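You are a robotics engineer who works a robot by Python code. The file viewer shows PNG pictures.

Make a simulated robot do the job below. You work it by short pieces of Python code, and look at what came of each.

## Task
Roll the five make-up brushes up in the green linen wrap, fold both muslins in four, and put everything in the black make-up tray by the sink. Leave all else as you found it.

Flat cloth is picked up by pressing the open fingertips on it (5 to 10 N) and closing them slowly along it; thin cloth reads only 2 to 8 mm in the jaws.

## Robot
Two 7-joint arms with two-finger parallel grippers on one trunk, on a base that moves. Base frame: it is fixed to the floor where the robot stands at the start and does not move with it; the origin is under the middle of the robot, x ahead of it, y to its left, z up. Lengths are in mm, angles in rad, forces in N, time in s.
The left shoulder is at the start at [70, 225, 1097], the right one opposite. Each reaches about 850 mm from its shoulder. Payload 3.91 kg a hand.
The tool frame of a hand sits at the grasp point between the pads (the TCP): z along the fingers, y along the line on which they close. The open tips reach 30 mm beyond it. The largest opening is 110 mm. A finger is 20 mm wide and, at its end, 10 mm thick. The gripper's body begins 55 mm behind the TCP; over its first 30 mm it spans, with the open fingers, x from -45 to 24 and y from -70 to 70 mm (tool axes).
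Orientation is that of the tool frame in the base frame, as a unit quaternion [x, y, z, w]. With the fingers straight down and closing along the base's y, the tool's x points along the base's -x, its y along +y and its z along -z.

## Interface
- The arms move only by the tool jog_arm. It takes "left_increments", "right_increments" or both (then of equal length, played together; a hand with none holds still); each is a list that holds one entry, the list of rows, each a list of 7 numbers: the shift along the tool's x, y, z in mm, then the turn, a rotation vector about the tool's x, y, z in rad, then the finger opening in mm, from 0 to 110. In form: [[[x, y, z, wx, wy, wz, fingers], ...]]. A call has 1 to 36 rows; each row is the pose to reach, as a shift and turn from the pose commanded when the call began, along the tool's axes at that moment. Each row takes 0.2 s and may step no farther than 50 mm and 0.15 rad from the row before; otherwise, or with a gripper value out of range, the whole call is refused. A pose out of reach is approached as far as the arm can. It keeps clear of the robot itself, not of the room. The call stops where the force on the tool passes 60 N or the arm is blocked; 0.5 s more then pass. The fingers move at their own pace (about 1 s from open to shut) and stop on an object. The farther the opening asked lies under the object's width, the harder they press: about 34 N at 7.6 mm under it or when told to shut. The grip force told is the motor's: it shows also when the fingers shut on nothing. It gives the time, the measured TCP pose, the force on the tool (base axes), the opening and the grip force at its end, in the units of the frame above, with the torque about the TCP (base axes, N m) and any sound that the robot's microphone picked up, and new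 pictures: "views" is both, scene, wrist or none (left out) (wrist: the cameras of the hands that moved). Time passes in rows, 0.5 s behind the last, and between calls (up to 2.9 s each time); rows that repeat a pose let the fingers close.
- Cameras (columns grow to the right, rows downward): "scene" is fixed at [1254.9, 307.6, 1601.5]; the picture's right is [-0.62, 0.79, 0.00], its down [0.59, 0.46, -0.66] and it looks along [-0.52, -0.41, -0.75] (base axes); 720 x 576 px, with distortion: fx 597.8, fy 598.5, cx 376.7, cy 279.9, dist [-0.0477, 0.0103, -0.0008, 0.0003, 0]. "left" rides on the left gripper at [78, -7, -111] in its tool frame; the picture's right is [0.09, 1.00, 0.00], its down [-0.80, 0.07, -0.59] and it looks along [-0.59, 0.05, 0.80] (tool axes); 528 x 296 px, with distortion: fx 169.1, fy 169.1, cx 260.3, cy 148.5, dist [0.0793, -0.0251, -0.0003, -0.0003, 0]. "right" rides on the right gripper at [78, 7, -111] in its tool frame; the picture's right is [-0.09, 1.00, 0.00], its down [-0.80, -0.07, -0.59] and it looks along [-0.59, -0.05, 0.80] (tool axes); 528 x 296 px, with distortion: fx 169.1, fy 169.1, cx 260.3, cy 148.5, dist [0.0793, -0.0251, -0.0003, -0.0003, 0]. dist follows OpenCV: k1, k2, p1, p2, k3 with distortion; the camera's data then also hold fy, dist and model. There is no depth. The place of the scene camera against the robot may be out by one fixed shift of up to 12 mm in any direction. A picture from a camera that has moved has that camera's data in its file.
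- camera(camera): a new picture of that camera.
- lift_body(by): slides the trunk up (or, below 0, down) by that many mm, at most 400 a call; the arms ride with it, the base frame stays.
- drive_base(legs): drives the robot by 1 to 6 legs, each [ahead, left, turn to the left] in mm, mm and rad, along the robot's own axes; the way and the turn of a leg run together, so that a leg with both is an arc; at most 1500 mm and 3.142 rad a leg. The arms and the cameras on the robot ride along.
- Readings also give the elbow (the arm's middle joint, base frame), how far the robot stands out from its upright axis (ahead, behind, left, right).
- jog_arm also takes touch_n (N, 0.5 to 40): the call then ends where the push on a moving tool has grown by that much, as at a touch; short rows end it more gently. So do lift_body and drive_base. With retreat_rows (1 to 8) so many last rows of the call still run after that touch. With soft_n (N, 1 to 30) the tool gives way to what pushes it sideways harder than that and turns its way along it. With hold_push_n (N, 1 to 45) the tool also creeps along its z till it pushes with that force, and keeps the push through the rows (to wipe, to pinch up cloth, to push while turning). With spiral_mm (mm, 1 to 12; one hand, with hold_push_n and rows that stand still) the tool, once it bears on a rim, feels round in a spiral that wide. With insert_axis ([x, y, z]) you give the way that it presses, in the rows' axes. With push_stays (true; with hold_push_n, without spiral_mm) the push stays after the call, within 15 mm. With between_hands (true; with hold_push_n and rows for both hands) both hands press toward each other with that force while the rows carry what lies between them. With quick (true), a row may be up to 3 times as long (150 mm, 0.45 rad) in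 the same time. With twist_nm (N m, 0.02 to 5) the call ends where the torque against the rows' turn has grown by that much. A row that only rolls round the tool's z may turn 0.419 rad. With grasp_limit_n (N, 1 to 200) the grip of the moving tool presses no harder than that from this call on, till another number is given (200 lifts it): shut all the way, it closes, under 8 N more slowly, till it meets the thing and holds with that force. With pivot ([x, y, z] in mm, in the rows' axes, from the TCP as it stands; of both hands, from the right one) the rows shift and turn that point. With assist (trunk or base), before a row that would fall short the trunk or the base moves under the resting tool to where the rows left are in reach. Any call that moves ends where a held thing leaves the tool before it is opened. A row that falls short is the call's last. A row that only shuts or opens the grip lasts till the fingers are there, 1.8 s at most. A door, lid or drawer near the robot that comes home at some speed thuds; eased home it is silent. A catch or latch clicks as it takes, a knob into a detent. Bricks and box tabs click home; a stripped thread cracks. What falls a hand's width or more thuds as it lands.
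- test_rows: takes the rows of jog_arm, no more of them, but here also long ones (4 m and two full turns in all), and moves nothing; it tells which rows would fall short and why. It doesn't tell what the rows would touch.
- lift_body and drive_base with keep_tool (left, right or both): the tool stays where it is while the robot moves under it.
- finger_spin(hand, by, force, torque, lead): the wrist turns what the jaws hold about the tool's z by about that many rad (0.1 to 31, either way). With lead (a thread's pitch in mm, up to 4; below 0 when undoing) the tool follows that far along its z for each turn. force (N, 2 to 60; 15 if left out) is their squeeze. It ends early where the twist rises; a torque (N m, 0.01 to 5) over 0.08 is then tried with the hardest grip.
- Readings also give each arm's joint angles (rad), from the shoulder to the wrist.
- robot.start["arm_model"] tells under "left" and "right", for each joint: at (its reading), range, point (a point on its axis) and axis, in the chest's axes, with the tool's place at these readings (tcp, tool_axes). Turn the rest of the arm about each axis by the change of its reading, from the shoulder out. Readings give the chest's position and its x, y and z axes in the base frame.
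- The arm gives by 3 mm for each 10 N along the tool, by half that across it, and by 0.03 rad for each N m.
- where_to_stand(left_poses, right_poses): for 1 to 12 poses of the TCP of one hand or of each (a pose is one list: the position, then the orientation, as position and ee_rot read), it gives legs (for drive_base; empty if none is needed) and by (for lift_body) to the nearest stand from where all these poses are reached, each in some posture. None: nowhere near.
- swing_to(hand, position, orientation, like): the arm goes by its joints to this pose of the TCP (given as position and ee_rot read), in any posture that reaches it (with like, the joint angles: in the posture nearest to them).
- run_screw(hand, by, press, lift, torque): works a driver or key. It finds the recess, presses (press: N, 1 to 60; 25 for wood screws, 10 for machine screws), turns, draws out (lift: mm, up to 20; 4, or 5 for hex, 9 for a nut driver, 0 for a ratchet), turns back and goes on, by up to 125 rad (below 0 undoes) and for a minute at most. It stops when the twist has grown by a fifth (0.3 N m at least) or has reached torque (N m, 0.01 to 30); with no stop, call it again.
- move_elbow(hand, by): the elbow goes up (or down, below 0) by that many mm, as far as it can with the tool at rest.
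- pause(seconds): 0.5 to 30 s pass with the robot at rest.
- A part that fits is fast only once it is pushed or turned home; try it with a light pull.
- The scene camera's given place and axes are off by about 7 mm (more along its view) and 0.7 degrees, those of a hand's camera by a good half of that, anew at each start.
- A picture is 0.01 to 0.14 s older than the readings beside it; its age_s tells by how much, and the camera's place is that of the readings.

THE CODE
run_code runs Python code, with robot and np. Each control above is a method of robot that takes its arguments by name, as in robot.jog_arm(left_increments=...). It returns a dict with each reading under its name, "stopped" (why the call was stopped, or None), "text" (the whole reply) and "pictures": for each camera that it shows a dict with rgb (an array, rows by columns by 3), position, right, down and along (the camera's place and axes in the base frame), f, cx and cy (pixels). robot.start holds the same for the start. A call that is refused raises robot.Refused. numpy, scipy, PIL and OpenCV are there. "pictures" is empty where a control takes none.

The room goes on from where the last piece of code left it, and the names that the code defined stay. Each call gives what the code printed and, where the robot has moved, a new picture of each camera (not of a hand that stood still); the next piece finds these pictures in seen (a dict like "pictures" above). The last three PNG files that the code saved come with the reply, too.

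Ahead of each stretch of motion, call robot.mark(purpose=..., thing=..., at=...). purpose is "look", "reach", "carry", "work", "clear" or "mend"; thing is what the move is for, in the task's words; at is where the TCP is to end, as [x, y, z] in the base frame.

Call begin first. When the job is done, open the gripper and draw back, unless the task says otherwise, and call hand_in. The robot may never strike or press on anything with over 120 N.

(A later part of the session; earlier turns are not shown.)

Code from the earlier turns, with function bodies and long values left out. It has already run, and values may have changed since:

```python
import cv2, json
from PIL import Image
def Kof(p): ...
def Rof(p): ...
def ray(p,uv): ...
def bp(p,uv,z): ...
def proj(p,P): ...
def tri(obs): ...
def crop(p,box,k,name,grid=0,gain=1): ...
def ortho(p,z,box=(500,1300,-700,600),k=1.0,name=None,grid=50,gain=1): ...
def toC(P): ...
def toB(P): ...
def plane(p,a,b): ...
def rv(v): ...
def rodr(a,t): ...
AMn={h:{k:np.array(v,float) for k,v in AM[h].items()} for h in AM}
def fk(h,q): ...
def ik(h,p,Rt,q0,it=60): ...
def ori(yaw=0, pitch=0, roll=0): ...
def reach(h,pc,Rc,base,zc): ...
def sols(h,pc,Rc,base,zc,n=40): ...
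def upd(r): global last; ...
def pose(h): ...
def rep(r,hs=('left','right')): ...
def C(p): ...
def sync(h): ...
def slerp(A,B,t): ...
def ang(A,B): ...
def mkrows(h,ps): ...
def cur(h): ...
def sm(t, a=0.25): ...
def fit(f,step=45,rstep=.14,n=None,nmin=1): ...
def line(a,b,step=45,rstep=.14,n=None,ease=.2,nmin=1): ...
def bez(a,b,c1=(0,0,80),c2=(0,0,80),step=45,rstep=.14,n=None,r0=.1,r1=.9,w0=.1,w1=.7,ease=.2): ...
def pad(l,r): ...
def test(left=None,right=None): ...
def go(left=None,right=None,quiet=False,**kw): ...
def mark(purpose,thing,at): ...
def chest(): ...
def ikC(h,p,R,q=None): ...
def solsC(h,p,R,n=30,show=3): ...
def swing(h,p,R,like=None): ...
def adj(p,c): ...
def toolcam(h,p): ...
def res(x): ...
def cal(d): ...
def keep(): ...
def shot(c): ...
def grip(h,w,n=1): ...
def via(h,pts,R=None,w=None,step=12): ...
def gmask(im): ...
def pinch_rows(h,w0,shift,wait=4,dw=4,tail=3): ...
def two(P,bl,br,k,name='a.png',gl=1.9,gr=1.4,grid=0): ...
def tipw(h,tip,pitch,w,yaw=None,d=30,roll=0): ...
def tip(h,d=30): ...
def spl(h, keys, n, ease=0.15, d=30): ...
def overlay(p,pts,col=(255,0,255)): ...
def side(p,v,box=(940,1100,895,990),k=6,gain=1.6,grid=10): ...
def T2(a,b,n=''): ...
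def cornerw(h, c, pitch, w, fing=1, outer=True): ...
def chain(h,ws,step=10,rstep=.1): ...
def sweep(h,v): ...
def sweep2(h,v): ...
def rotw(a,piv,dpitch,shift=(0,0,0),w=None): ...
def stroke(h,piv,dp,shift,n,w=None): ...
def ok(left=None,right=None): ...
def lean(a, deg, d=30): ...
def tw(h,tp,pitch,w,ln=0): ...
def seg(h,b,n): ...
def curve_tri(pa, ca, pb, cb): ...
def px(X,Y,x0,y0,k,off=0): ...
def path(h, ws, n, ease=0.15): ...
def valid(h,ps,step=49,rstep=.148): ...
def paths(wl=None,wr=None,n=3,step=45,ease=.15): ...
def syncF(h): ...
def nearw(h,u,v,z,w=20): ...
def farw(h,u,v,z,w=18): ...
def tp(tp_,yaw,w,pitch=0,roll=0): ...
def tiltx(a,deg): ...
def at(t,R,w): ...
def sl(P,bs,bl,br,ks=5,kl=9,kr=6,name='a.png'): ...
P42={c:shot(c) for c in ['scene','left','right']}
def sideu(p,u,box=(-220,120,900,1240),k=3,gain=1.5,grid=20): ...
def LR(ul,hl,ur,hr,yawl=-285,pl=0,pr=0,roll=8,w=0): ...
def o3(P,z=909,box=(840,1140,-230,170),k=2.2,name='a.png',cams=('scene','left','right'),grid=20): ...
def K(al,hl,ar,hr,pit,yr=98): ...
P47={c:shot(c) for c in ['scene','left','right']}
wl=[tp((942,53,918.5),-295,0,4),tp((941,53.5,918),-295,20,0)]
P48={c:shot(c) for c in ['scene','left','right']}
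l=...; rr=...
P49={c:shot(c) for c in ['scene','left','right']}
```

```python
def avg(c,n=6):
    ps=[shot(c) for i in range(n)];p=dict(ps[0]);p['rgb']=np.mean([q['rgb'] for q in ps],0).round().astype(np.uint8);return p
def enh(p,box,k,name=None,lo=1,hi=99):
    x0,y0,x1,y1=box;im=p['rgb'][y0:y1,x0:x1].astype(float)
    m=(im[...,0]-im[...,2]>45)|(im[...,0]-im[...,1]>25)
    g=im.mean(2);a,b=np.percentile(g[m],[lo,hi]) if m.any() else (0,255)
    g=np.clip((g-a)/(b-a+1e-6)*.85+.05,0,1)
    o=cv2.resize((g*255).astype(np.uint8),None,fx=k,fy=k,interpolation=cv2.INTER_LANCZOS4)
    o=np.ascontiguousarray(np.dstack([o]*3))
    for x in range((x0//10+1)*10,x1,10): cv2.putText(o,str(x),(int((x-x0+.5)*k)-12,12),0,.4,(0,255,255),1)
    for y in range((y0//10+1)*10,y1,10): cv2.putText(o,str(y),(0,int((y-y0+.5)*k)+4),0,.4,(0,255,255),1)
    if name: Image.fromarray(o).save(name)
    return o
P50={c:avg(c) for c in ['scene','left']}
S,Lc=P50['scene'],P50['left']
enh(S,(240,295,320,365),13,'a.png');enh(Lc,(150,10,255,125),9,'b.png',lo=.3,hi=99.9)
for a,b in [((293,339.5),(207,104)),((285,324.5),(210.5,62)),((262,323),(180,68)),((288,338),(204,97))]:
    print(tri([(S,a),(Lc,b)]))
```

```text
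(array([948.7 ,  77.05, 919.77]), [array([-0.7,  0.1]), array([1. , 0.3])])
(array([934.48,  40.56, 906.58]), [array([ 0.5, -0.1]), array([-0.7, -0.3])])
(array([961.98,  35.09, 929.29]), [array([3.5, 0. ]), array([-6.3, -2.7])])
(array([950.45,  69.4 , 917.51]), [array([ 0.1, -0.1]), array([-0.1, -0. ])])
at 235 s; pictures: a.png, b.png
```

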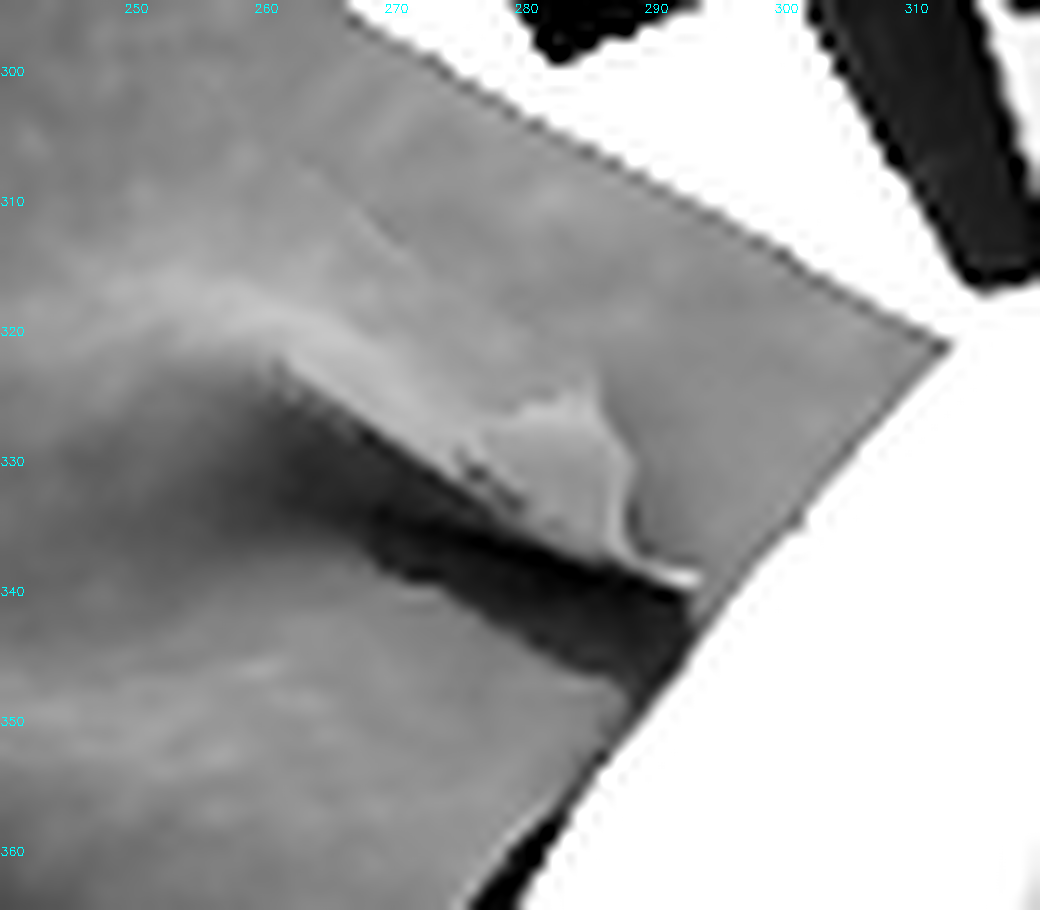

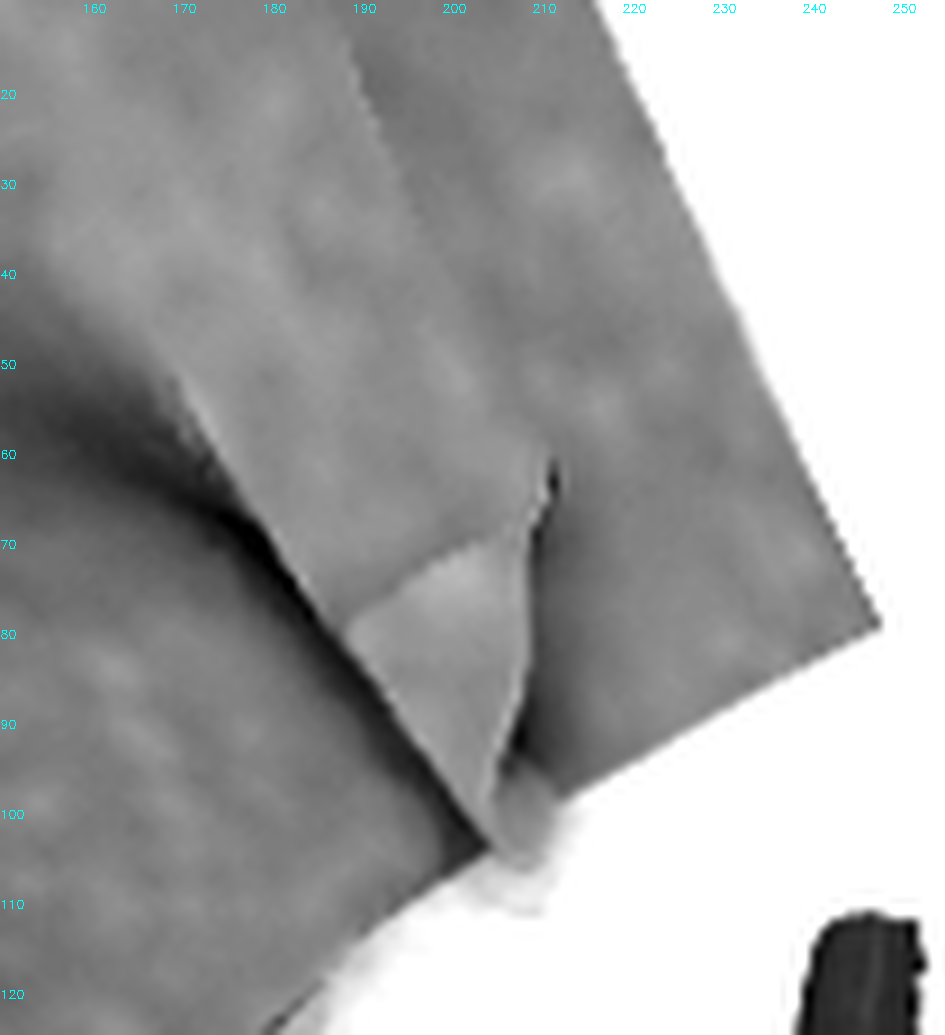

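```python
from scipy.spatial import cKDTree
def boxpts(lo,hi,s=8):
    g=[np.linspace(a,b,max(2,int((b-a)/s)+1)) for a,b in zip(lo,hi)]
    return np.stack(np.meshgrid(*g),-1).reshape(-1,3)
def handpts(a):
    p,R,w=a
    cy=boxpts((-48,-48,-330),(48,48,-125));cy=cy[np.hypot(cy[:,0],cy[:,1])<=49]
    Q=np.vstack([boxpts((-10,-w/2-15,-55),(10,w/2+15,30),5),boxpts((-25,-70,-85),(24,70,-55)),boxpts((-47,-25,-115),(-25,25,-55)),boxpts((-30,-72,-125),(30,72,-85)),cy,boxpts((40,-27,-160),(100,27,-92))])
    return p+Q@R.T
def clear_(a,b): return cKDTree(handpts(a)).query(handpts(b))[0].min()
def lowest(a):
    Q=handpts(a);Q=Q[(Q-a[0])@a[1][:,2]<-54];i=Q[:,2].argmin();return Q[i].round()
Lp=tp((937,55,917),-285,0,0)
for pin in [(1020,10),(1015,20),(1012,28)]:
    for ln in (30,40):
        for yaw in (100,115):
            Rp=lean(tp((*pin,918),yaw,0),ln)
            print(pin,ln,yaw,round(clear_(Lp,Rp)),lowest(Rp),ikC('right',Rp[0],Rp[1]))
```

```text
(1020, 10) 30 100 10 [1072. -131.  974.] (array([ 1.71,  0.21, -2.02,  1.59, -0.63,  0.3 ,  1.31]), True)
(1020, 10) 30 115 15 [1107. -112.  974.] (array([ 1.72,  0.13, -2.06,  1.45, -0.66,  0.5 ,  1.06]), True)
(1020, 10) 40 100 25 [1074. -138.  947.] (array([ 1.63,  0.32, -2.02,  1.62, -0.49,  0.32,  1.24]), True)
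(1020, 10) 40 115 31 [1110. -119.  947.] (array([ 1.65,  0.22, -2.04,  1.44, -0.55,  0.58,  1.01]), True)
(1015, 20) 30 100 3 [1067. -121.  974.] (array([ 1.71,  0.18, -2.02,  1.58, -0.63,  0.29,  1.33]), True)
(1015, 20) 30 115 5 [1102. -102.  974.] (array([ 1.72,  0.11, -2.05,  1.45, -0.66,  0.49,  1.08]), True)
(1015, 20) 40 100 15 [1069. -128.  947.] (array([ 1.63,  0.3 , -2.01,  1.62, -0.49,  0.3 ,  1.25]), True)
(1015, 20) 40 115 20 [1105. -109.  947.] (array([ 1.64,  0.2 , -2.04,  1.44, -0.54,  0.56,  1.02]), True)
(1012, 28) 30 100 3 [1064. -113.  974.] (array([ 1.71,  0.16, -2.01,  1.57, -0.63,  0.28,  1.35]), True)
(1012, 28) 30 115 2 [1099.  -94.  974.] (array([ 1.72,  0.09, -2.04,  1.44, -0.66,  0.49,  1.09]), True)
(1012, 28) 40 100 7 [1066. -120.  947.] (array([ 1.63,  0.28, -2.01,  1.61, -0.49,  0.29,  1.27]), True)
(1012, 28) 40 115 12 [1102. -101.  947.] (array([ 1.64,  0.18, -2.03,  1.44, -0.54,  0.55,  1.04]), True)
at 235 s; pictures: none, as the robot has not moved
```

```python
Rp=lean(tp((1018,15,926),100,2),38)
Lp=tp((938,56,926),-285,2,0)
l,rr=paths([tp((925,70,955),-285,8,-3),Lp],[lean(tp((990,-60,975),98,8),22),lean(tp((1015,5,945),100,2),36),Rp],n=8,step=36)
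print(len(l),min(clear_(a,b) for a,b in zip(l,rr)))
mark('mend','yellow muslin: dog-eared corner',Lp[0])
if ok(l,rr): r=go(l,rr)
P51={c:shot(c) for c in ['scene','left','right']}
sl(P51,(215,290,325,390),(190,50,330,170),(200,80,320,180),6,5,4,name='b.png')
```

```text
8 15.253701309604443
t 237.5 stopped None
  left [937.1  57.3 954.5] z [-0.  0. -1.] x [-0.26 -0.97 -0.  ] F [-1.   0.3  0.7] w 2.3 gf 0.1 q [ 1.95  0.77 -2.13  2.23 -1.19  0.04 -2.02]
  right [1020.7   -2.8  950.3] z [-0.11  0.6  -0.79] x [ 0.14 -0.78 -0.61] F [ 1.9 -0.3  0.2] w 0.0 gf 25.9 q [ 1.67  0.3  -2.    1.64 -0.53  0.3   1.27]
at 237 s; pictures: scene, right, left, b.png
```

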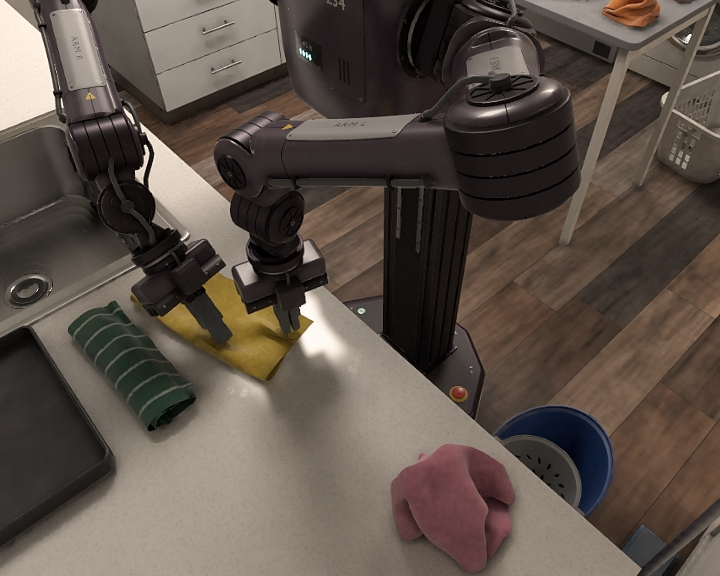

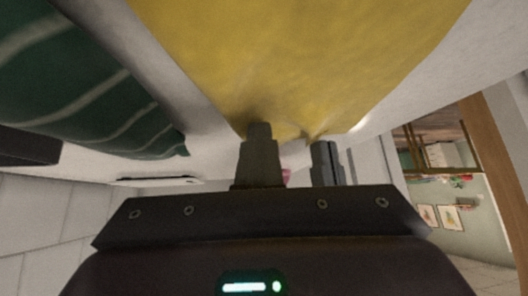

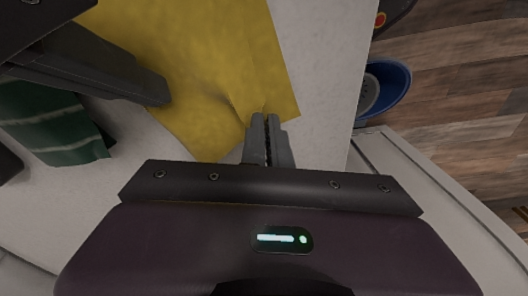

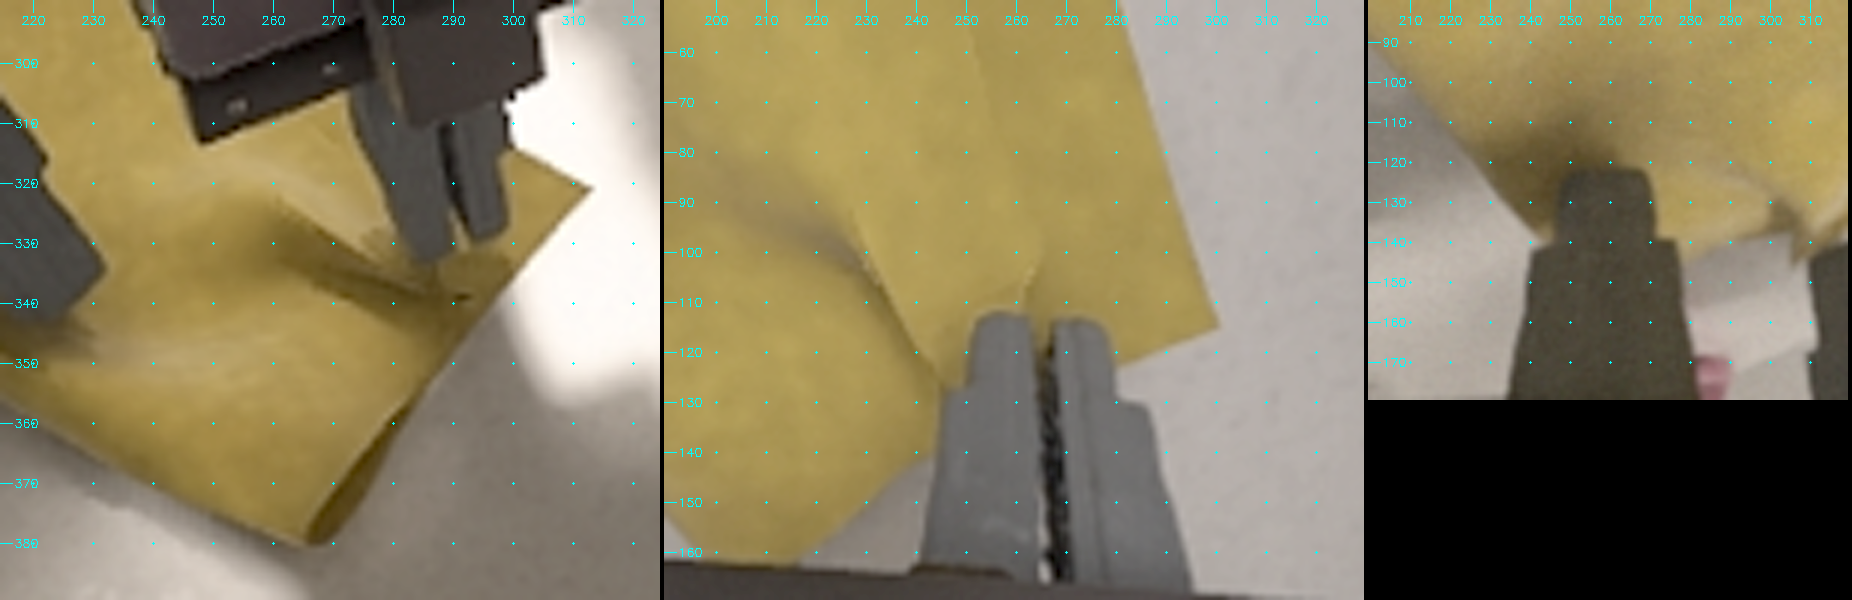

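```python
L1=tp((940,55,919),-285,2,0);R1=lean(tp((1018,15,921.5),100,0),38)
d=np.array([-.93,.36,0])
l=[L1]*6+[(L1[0]+d*s,L1[1],2) for s in (3,7,12,17,22,26)]
rr=[R1]*len(l)
mark('mend','yellow muslin: dog-eared corner',l[-1][0])
if ok(l,rr):
    r=go(l,rr,hold_push_n=6);syncF('left');syncF('right')
P52={c:shot(c) for c in ['scene','left','right']}
sl(P52,(215,290,325,390),(190,50,330,170),(200,80,340,180),6,5,4,name='b.png')
```

```text
t 240.2 stopped None
  left [916.8  64.7 942.2] z [ 0.01  0.   -1.  ] x [-0.26 -0.97 -0.  ] F [ 1.9 -1.3  3.5] w 2.9 gf 0.5 q [ 1.92  0.82 -2.15  2.29 -1.18 -0.04 -2.01]
  right [1019.4    1.7  941.5] z [-0.11  0.61 -0.79] x [ 0.14 -0.77 -0.62] F [-0.4 -2.7  4.7] w 0.0 gf 25.0 q [ 1.64  0.28 -2.01  1.62 -0.52  0.29  1.26]
at 240 s; pictures: scene, right, left, b.png
```

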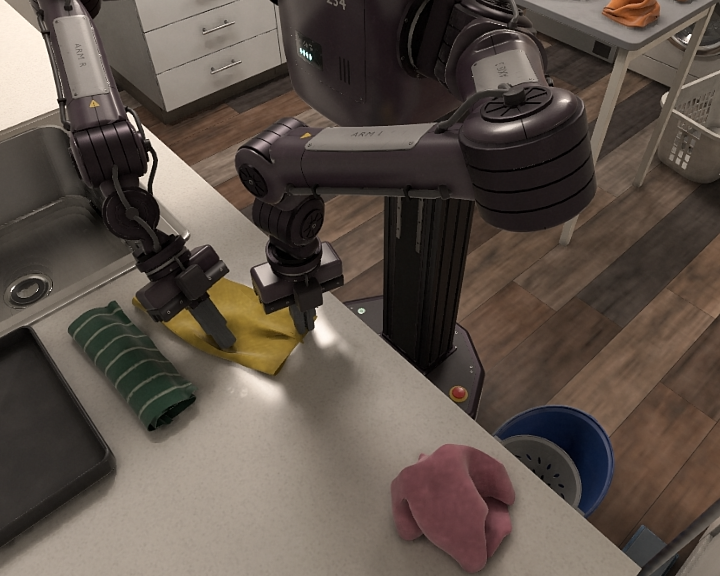

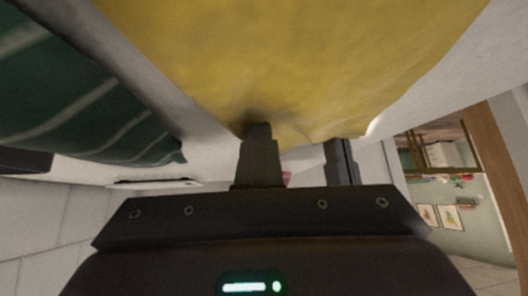

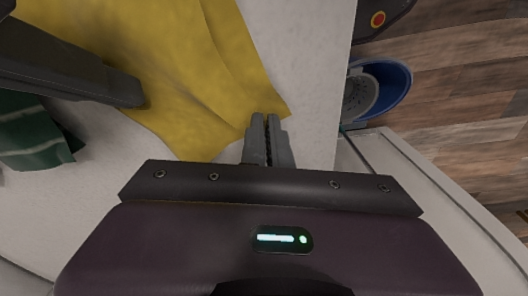

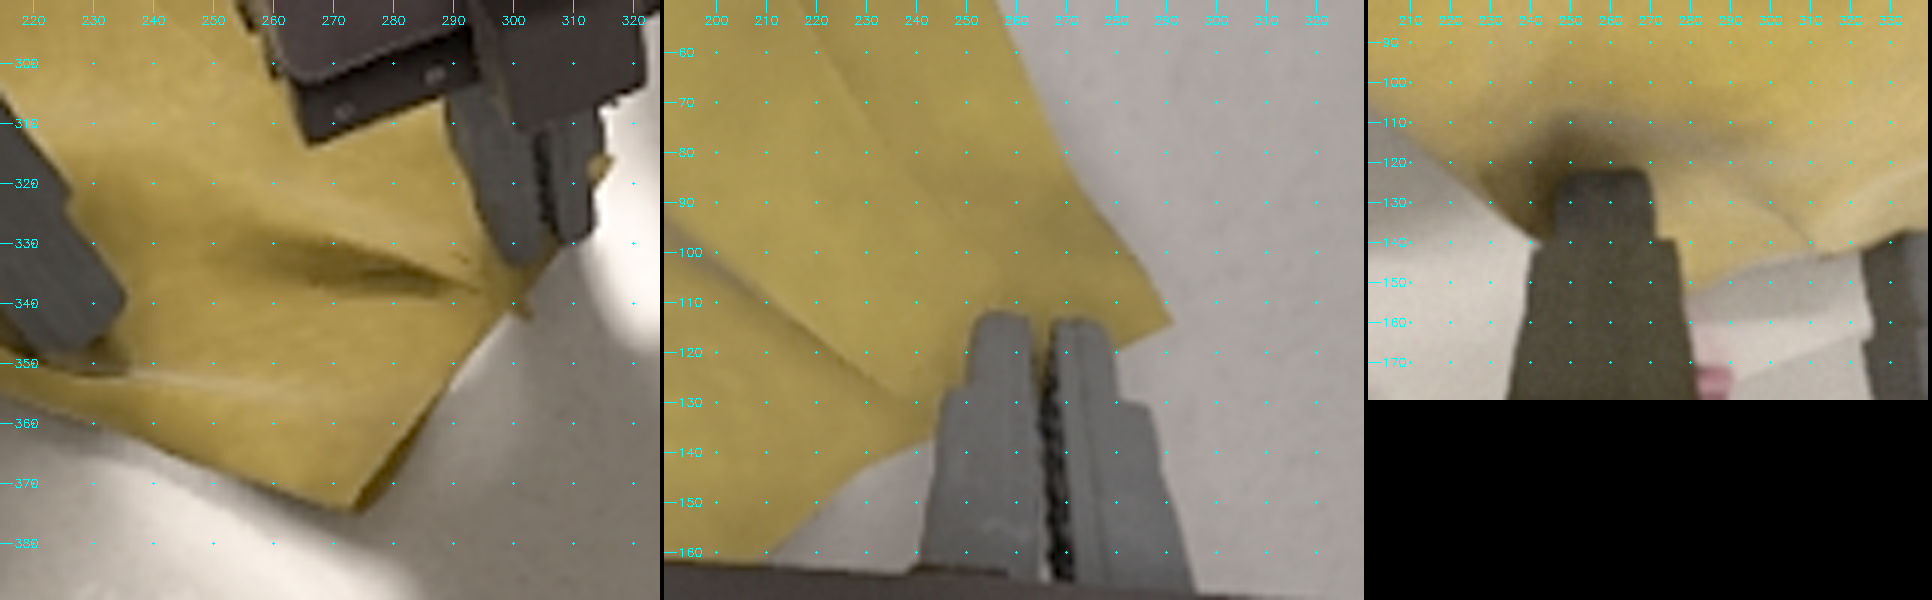

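```python
P53={c:avg(c,4) for c in ['scene','left']}
S,Lc=P53['scene'],P53['left']
enh(S,(245,295,325,365),13,'a.png',lo=.3,hi=99.5);enh(Lc,(180,40,300,165),8,'b.png',lo=.3,hi=99.9)
print(bp(S,(302.5,342.5),912),bp(Lc,(291,114),909),bp(Lc,(257,104),912))
```

```text
[[938.51  85.76 912.  ]] [[892.24  61.43 909.  ]] [[920.82  45.44 912.  ]]
at 240 s; pictures: a.png, b.png
```

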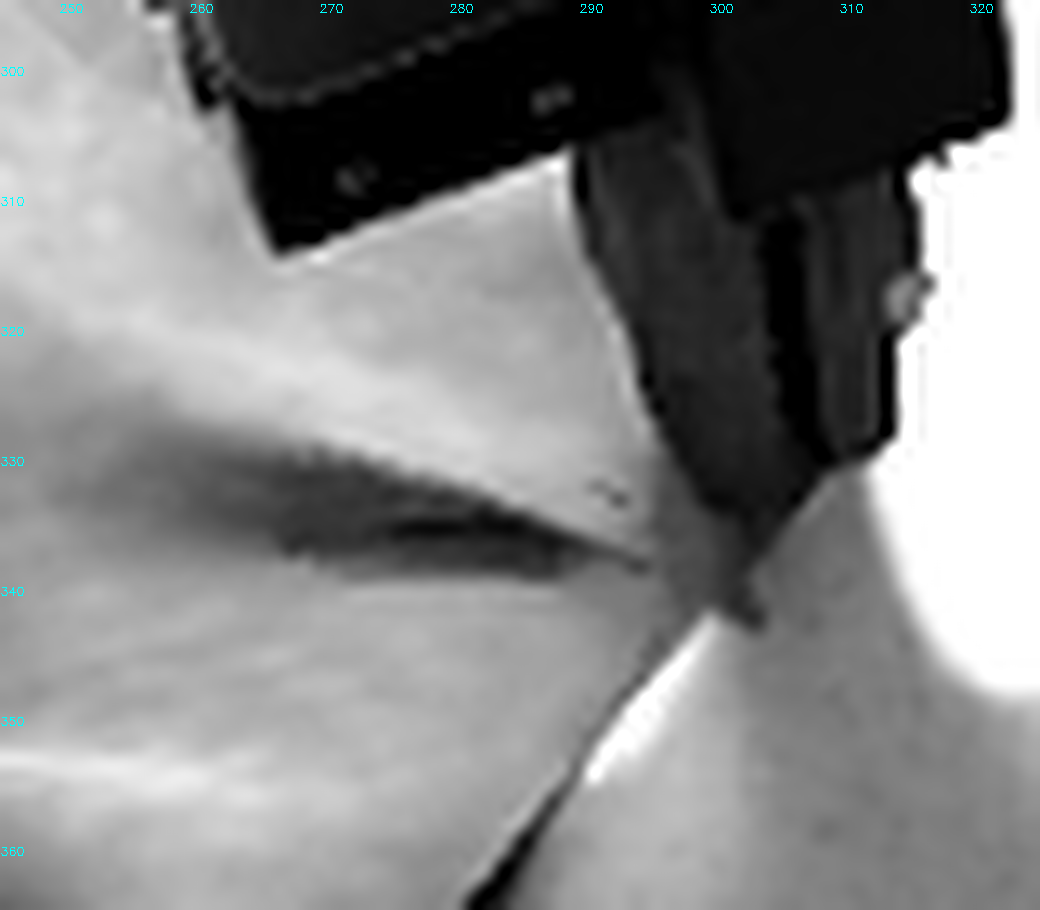

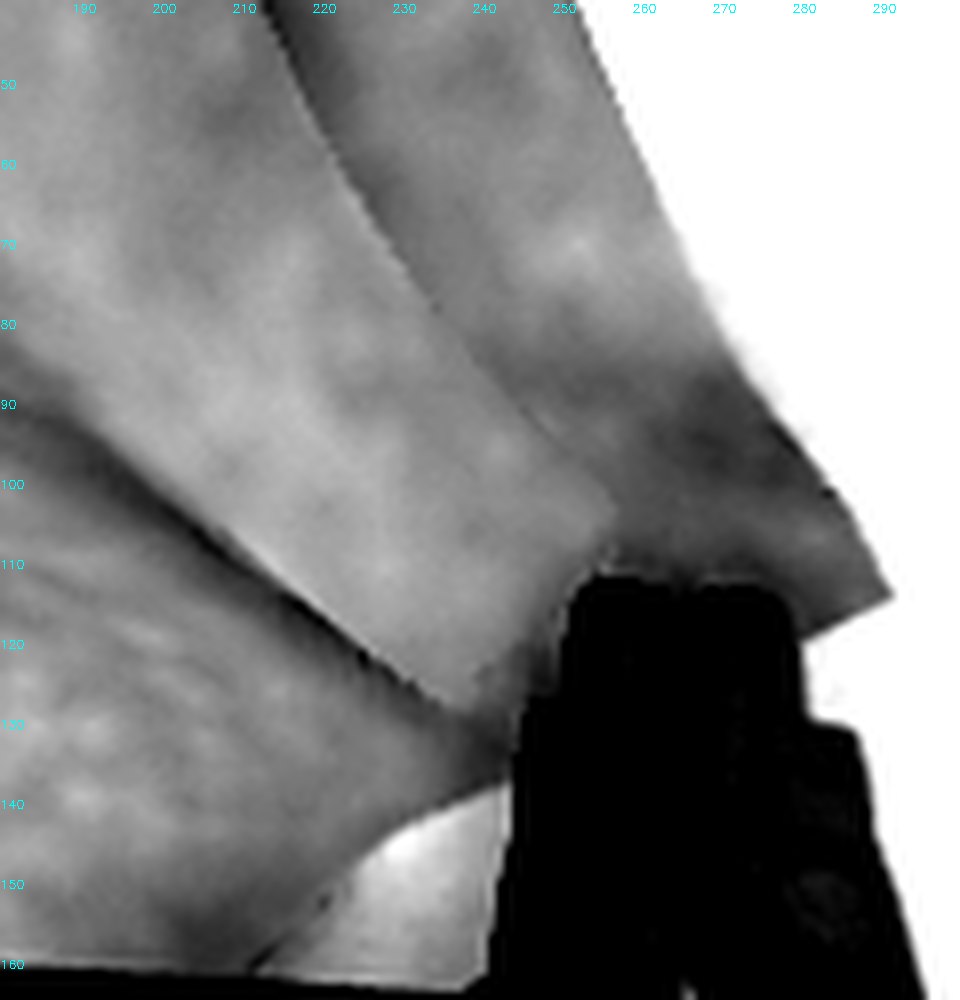

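```python
R1=cur('right')
l=[tp((917,65,919),-285,3),tp((923,62,921),-285,3),tp((926,60,917),-285,3),tp((926,60,913),-285,3)]
mark('mend','yellow muslin: dog-eared corner',tp((903,68,912),-285,3)[0])
if ok(l): r=go(l)
L1=cur('left');d=np.array([-.92,.39,0])
l=[L1]*4+[(L1[0]+d*s,L1[1],3) for s in (3,6,10,14,18,22)]
rr=[R1]*len(l)
if ok(l,rr):
    r=go(l,rr,hold_push_n=12);syncF('left');syncF('right')
P54={c:avg(c,3) for c in ['scene','left']}
S,Lc=P54['scene'],P54['left']
enh(S,(245,295,325,365),13,'a.png',lo=.3,hi=99.5);enh(Lc,(180,40,300,165),8,'b.png',lo=.3,hi=99.9)
```

```text
t 241.3 stopped None
  left [925.  60. 942.] z [-0.01 -0.   -1.  ] x [-0.25 -0.97  0.  ] F [-0.7 -0.4  0.9] w 2.3 gf 0.2 q [ 1.91  0.8  -2.14  2.25 -1.18 -0.01 -2.01]
t 243.8 stopped None
  left [907.3  66.5 941.3] z [ 0.01 -0.01 -1.  ] x [-0.25 -0.97  0.01] F [ 4.3 -2.6 10.6] w 3.1 gf 2.0 q [ 1.92  0.85 -2.15  2.32 -1.18 -0.06 -2.  ]
  right [1019.6    4.   941.3] z [-0.11  0.61 -0.78] x [ 0.14 -0.77 -0.62] F [-0.5 -1.  11.4] w 0.0 gf 25.3 q [ 1.64  0.27 -2.    1.61 -0.52  0.3   1.26]
at 244 s; pictures: scene, left, a.png, b.png
```

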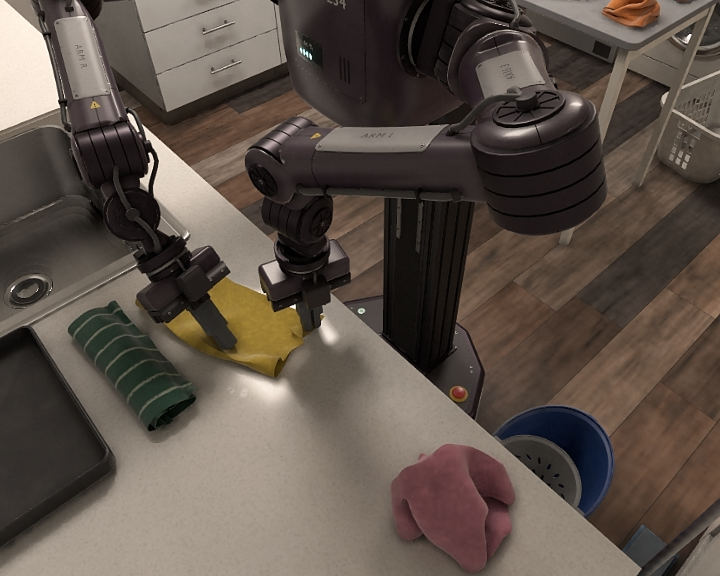

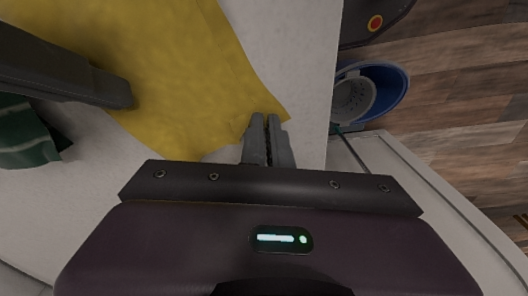

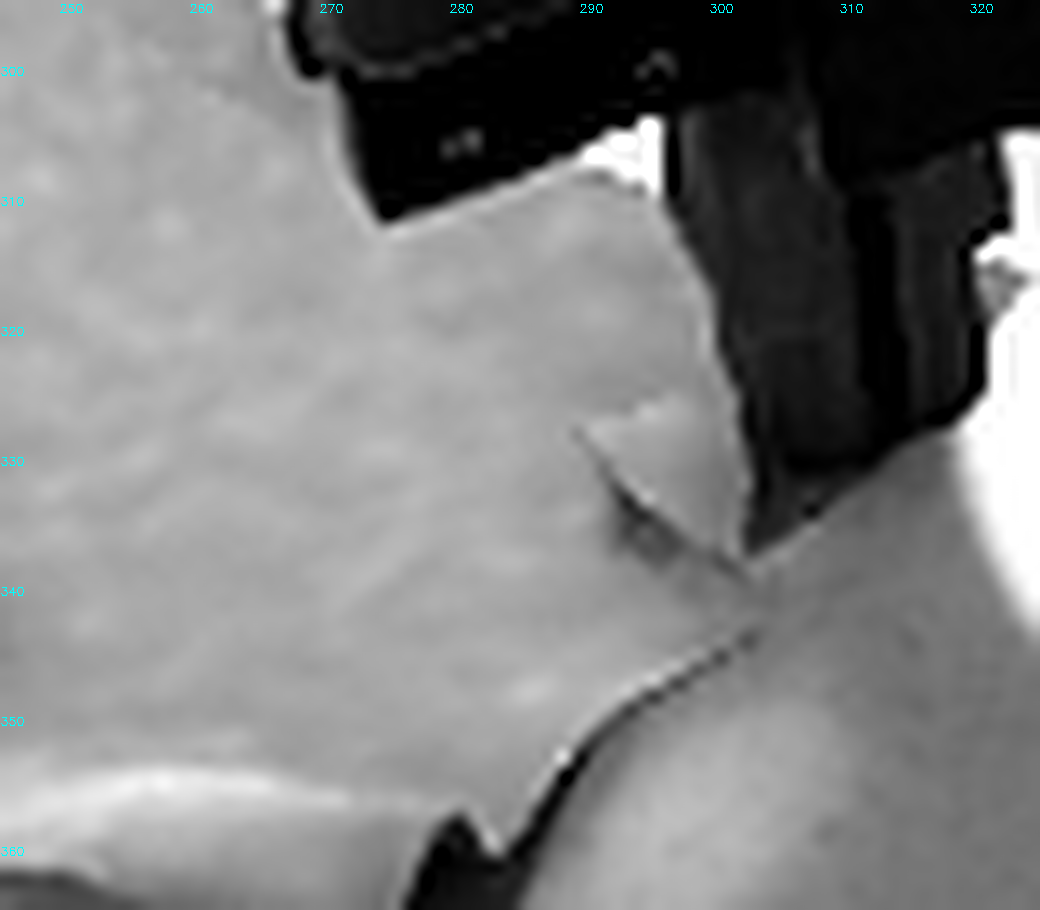

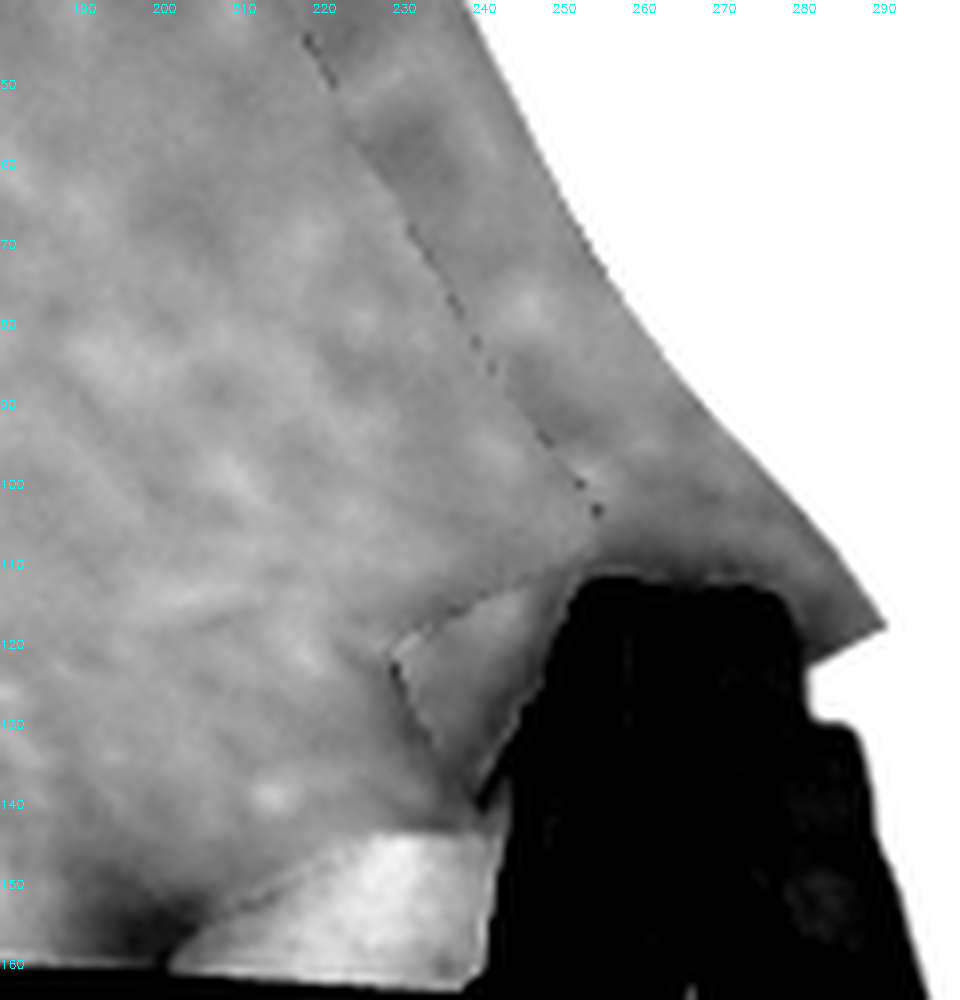

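```python
for a,b in [((288.8,327.3),(228.5,121)),((302,338.5),(239.5,141)),((324.5,316.5),(290.3,117.5))]:
    print(tri([(S,a),(Lc,b)]))
print(bp(Lc,(256,107),912))
o3({**P54,'right':shot('right')},911,box=(860,1120,-200,130),k=2.7,cams=('scene','left'))
```

```text
(array([938.46,  55.75, 918.11]), [array([ 0. , -0.1]), array([-0.1, -0. ])])
(array([935.19,  80.8 , 913.38]), [array([ 0. , -0.1]), array([-0.1, -0. ])])
(array([883.52,  67.43, 905.63]), [array([ 0.1, -0.1]), array([-0.2, -0. ])])
[[912.82  49.43 912.  ]]
at 244 s; pictures: a.png
```

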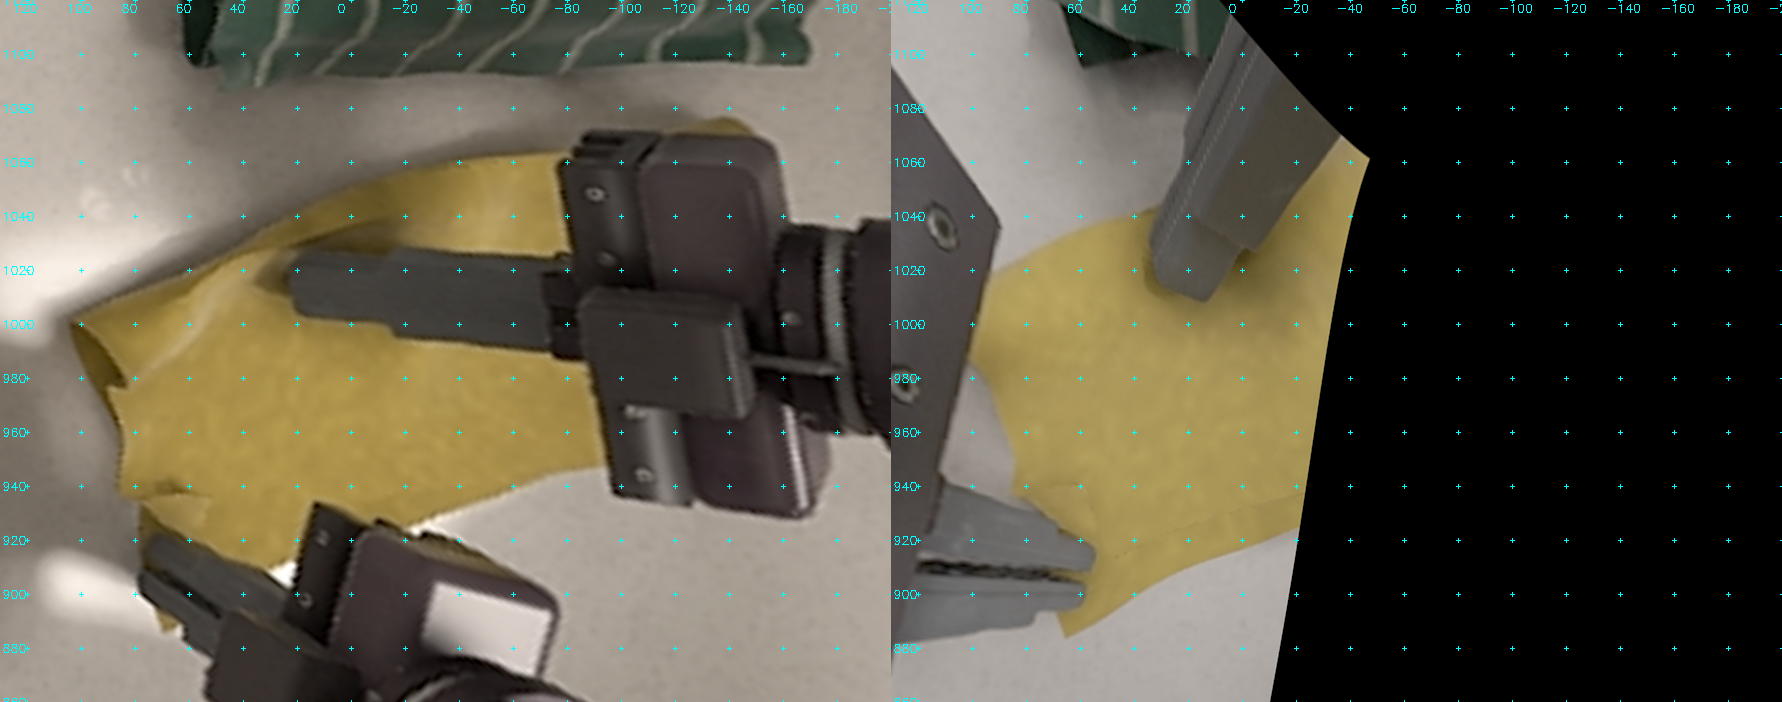

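```python
a=ortho(P42['right'],932,box=(1080,1480,-260,130),k=2.2,grid=20,gain=1.8)
b=ortho(P42['right'],911,box=(1080,1480,-260,130),k=2.2,grid=20,gain=1.8)
Image.fromarray(np.hstack([a,b])).save('a.png')
for nm,h,a_ in [('far L','left',lean(tp((1035,-24,914),-164,44),12)),('near R','right',lean(tp((952,-48,914),16,44),12)),
                ('far L up','left',lean(tp((1035,-24,1060),-164,44),12)),('near R up','right',lean(tp((952,-48,1060),16,44),12))]:
    print(nm,ikC(h,a_[0],a_[1]))
print(AMn['right']['range'].round(2).tolist())
for u in (1250,1300,1350,1380):
    for pit in (20,30,40,50):
        o=[]
        for h,v in (('left',40),('left',-90),('right',-40),('right',-170)):
            a_=lean(tp((u,v,920),-90 if h=='left' else 90,0,pit),14);q,k=ikC(h,a_[0],a_[1]);o.append((bool(k),round(q[3],2)))
        print(u,pit,o)
```

```text
far L (array([ 1.67,  0.41, -1.89,  1.52, -1.34,  0.31, -0.2 ]), True)
near R (array([ 1.49,  0.1 , -1.67,  1.81, -1.44, -0.3 ,  2.97]), False)
far L up (array([ 2.05,  0.4 , -1.94,  1.58, -1.44,  0.64, -0.17]), True)
near R up (array([ 1.94,  0.13, -1.61,  1.84, -1.44,  0.19,  2.97]), False)
[[-1.15, 2.97], [-0.4, 2.57], [-2.57, 2.57], [0.03, 2.51], [-1.47, 1.47], [-2.01, 2.01], [-3.0, 3.0]]
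1250 20 [(False, np.float64(2.23)), (False, np.float64(2.06)), (True, np.float64(0.85)), (True, np.float64(1.17))]
1250 30 [(False, np.float64(2.38)), (False, np.float64(2.08)), (True, np.float64(1.07)), (True, np.float64(1.34))]
1250 40 [(False, np.float64(2.28)), (False, np.float64(2.15)), (True, np.float64(1.22)), (True, np.float64(1.47))]
1250 50 [(False, np.float64(2.3)), (False, np.float64(2.0)), (True, np.float64(1.31)), (True, np.float64(1.55))]
1300 20 [(False, np.float64(2.16)), (False, np.float64(1.99)), (True, np.float64(0.24)), (True, np.float64(0.81))]
1300 30 [(False, np.float64(2.29)), (False, np.float64(2.1)), (True, np.float64(0.72)), (True, np.float64(1.07))]
1300 40 [(False, np.float64(2.1)), (False, np.float64(2.08)), (True, np.float64(0.94)), (True, np.float64(1.23))]
1300 50 [(False, np.float64(2.07)), (False, np.float64(1.94)), (True, np.float64(1.06)), (True, np.float64(1.33))]
1350 20 [(False, np.float64(2.23)), (False, np.float64(1.93)), (False, np.float64(0.41)), (False, np.float64(0.1))]
1350 30 [(False, np.float64(2.23)), (False, np.float64(2.02)), (False, np.float64(0.36)), (True, np.float64(0.66))]
1350 40 [(False, np.float64(2.01)), (False, np.float64(1.9)), (True, np.float64(0.47)), (True, np.float64(0.91))]
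1350 50 [(False, np.float64(2.0)), (False, np.float64(1.95)), (True, np.float64(0.72)), (True, np.float64(1.05))]
1380 20 [(False, np.float64(2.2)), (False, np.float64(1.88)), (False, np.float64(0.36)), (False, np.float64(0.41))]
1380 30 [(False, np.float64(2.2)), (False, np.float64(1.89)), (False, np.float64(0.36)), (False, np.float64(0.16))]
1380 40 [(False, np.float64(1.93)), (False, np.float64(1.93)), (False, np.float64(0.36)), (True, np.float64(0.65))]
1380 50 [(False, np.float64(1.96)), (False, np.float64(1.92)), (True, np.float64(0.3)), (True, np.float64(0.84))]
at 244 s; pictures: a.png
```

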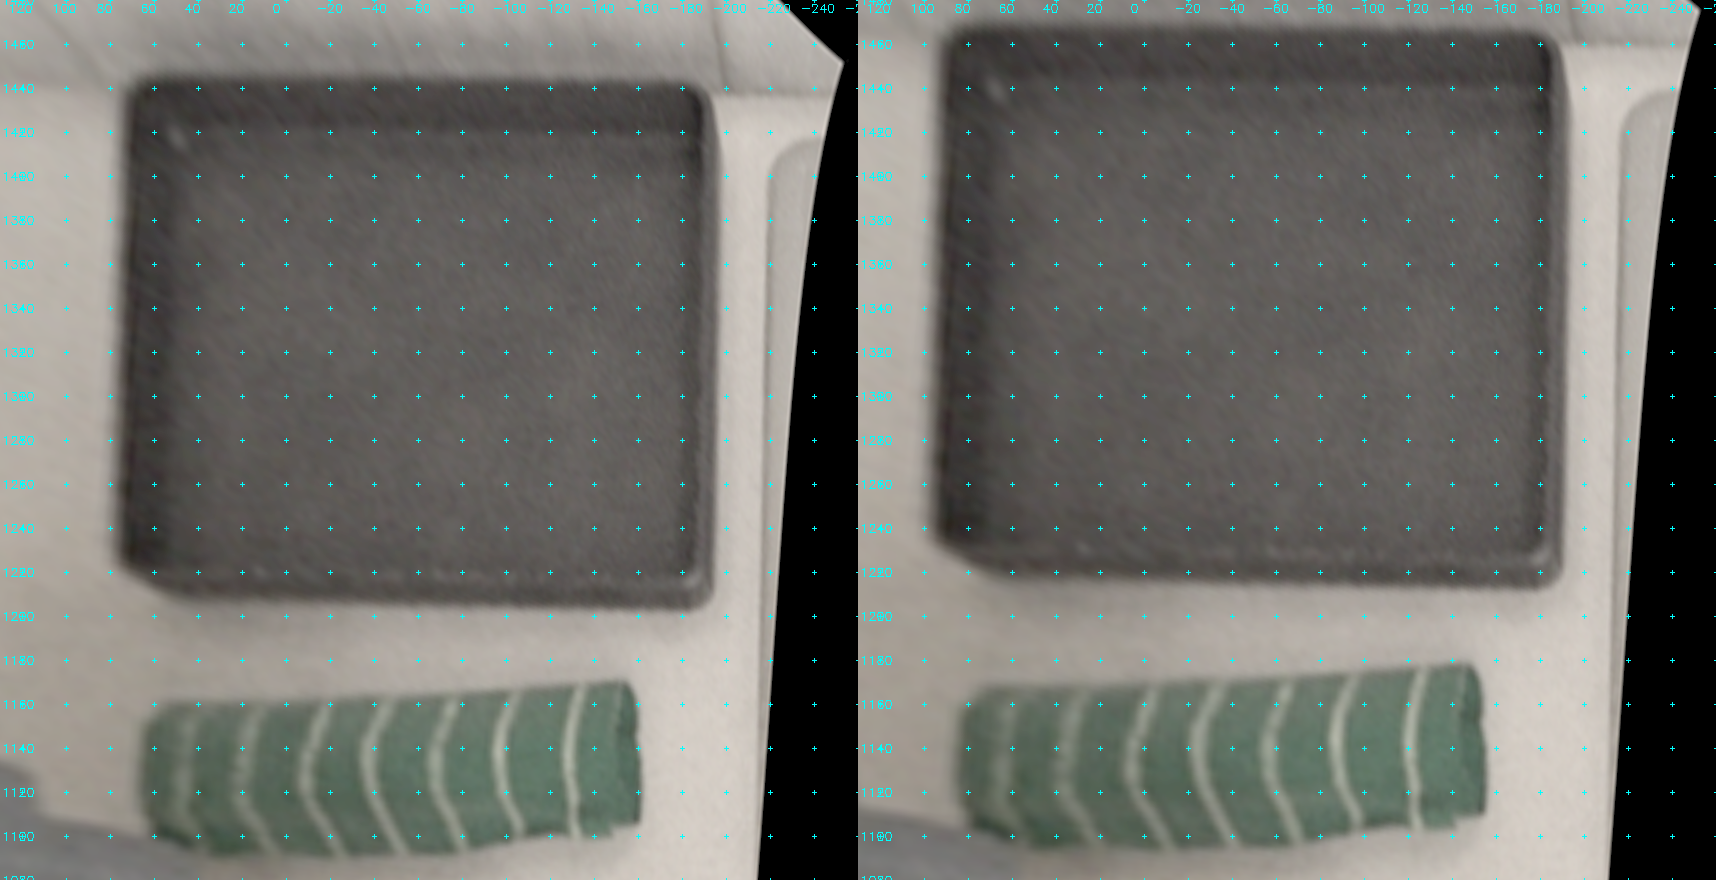

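```python
wl=[tp((910,68,935),-280,6),tp((985,95,985),-235,30),lean(tp((1065,35,975),-178,44),10)]
wr=[lean(tp((1015,5,940),98,4),37),lean(tp((975,-90,985),70,30),22),lean(tp((945,-95,975),38,44),12)]
l,rr=paths(wl,wr,n=12,step=36,ease=.12)
print(len(l),[round(clear_(a,b)) for a,b in zip(l,rr)],min(lowest(b)[2] for b in rr))
mark('reach','yellow muslin: middle line',l[-1][0])
if ok(l,rr): r=go(l,rr)
P55={c:avg(c,2) for c in ['scene','left','right']}
o3(P55,911,box=(860,1120,-220,140),k=2.5)
```

```text
17 [35, 40, 30, 31, 31, 41, 46, 61, 76, 90, 91, 92, 90, 86, 88, 94, 97] 952.0
t 247.6 stopped None
  left [1069.1   36.  1000.6] z [-0.19  0.   -0.98] x [ 0.98  0.03 -0.19] F [-1.2  0.6 -0.3] w 43.9 gf 0.0 q [ 1.97  0.43 -2.14  1.55 -1.28  0.53 -0.5 ]
  right [ 939.9  -99.3 1003.2] z [ 0.16  0.12 -0.98] x [-0.78 -0.6  -0.2 ] F [-0.   0.7  1. ] w 43.0 gf 0.0 q [ 1.92  0.28 -1.84  2.11 -1.18  0.    2.74]
at 248 s; pictures: scene, right, left, a.png
```

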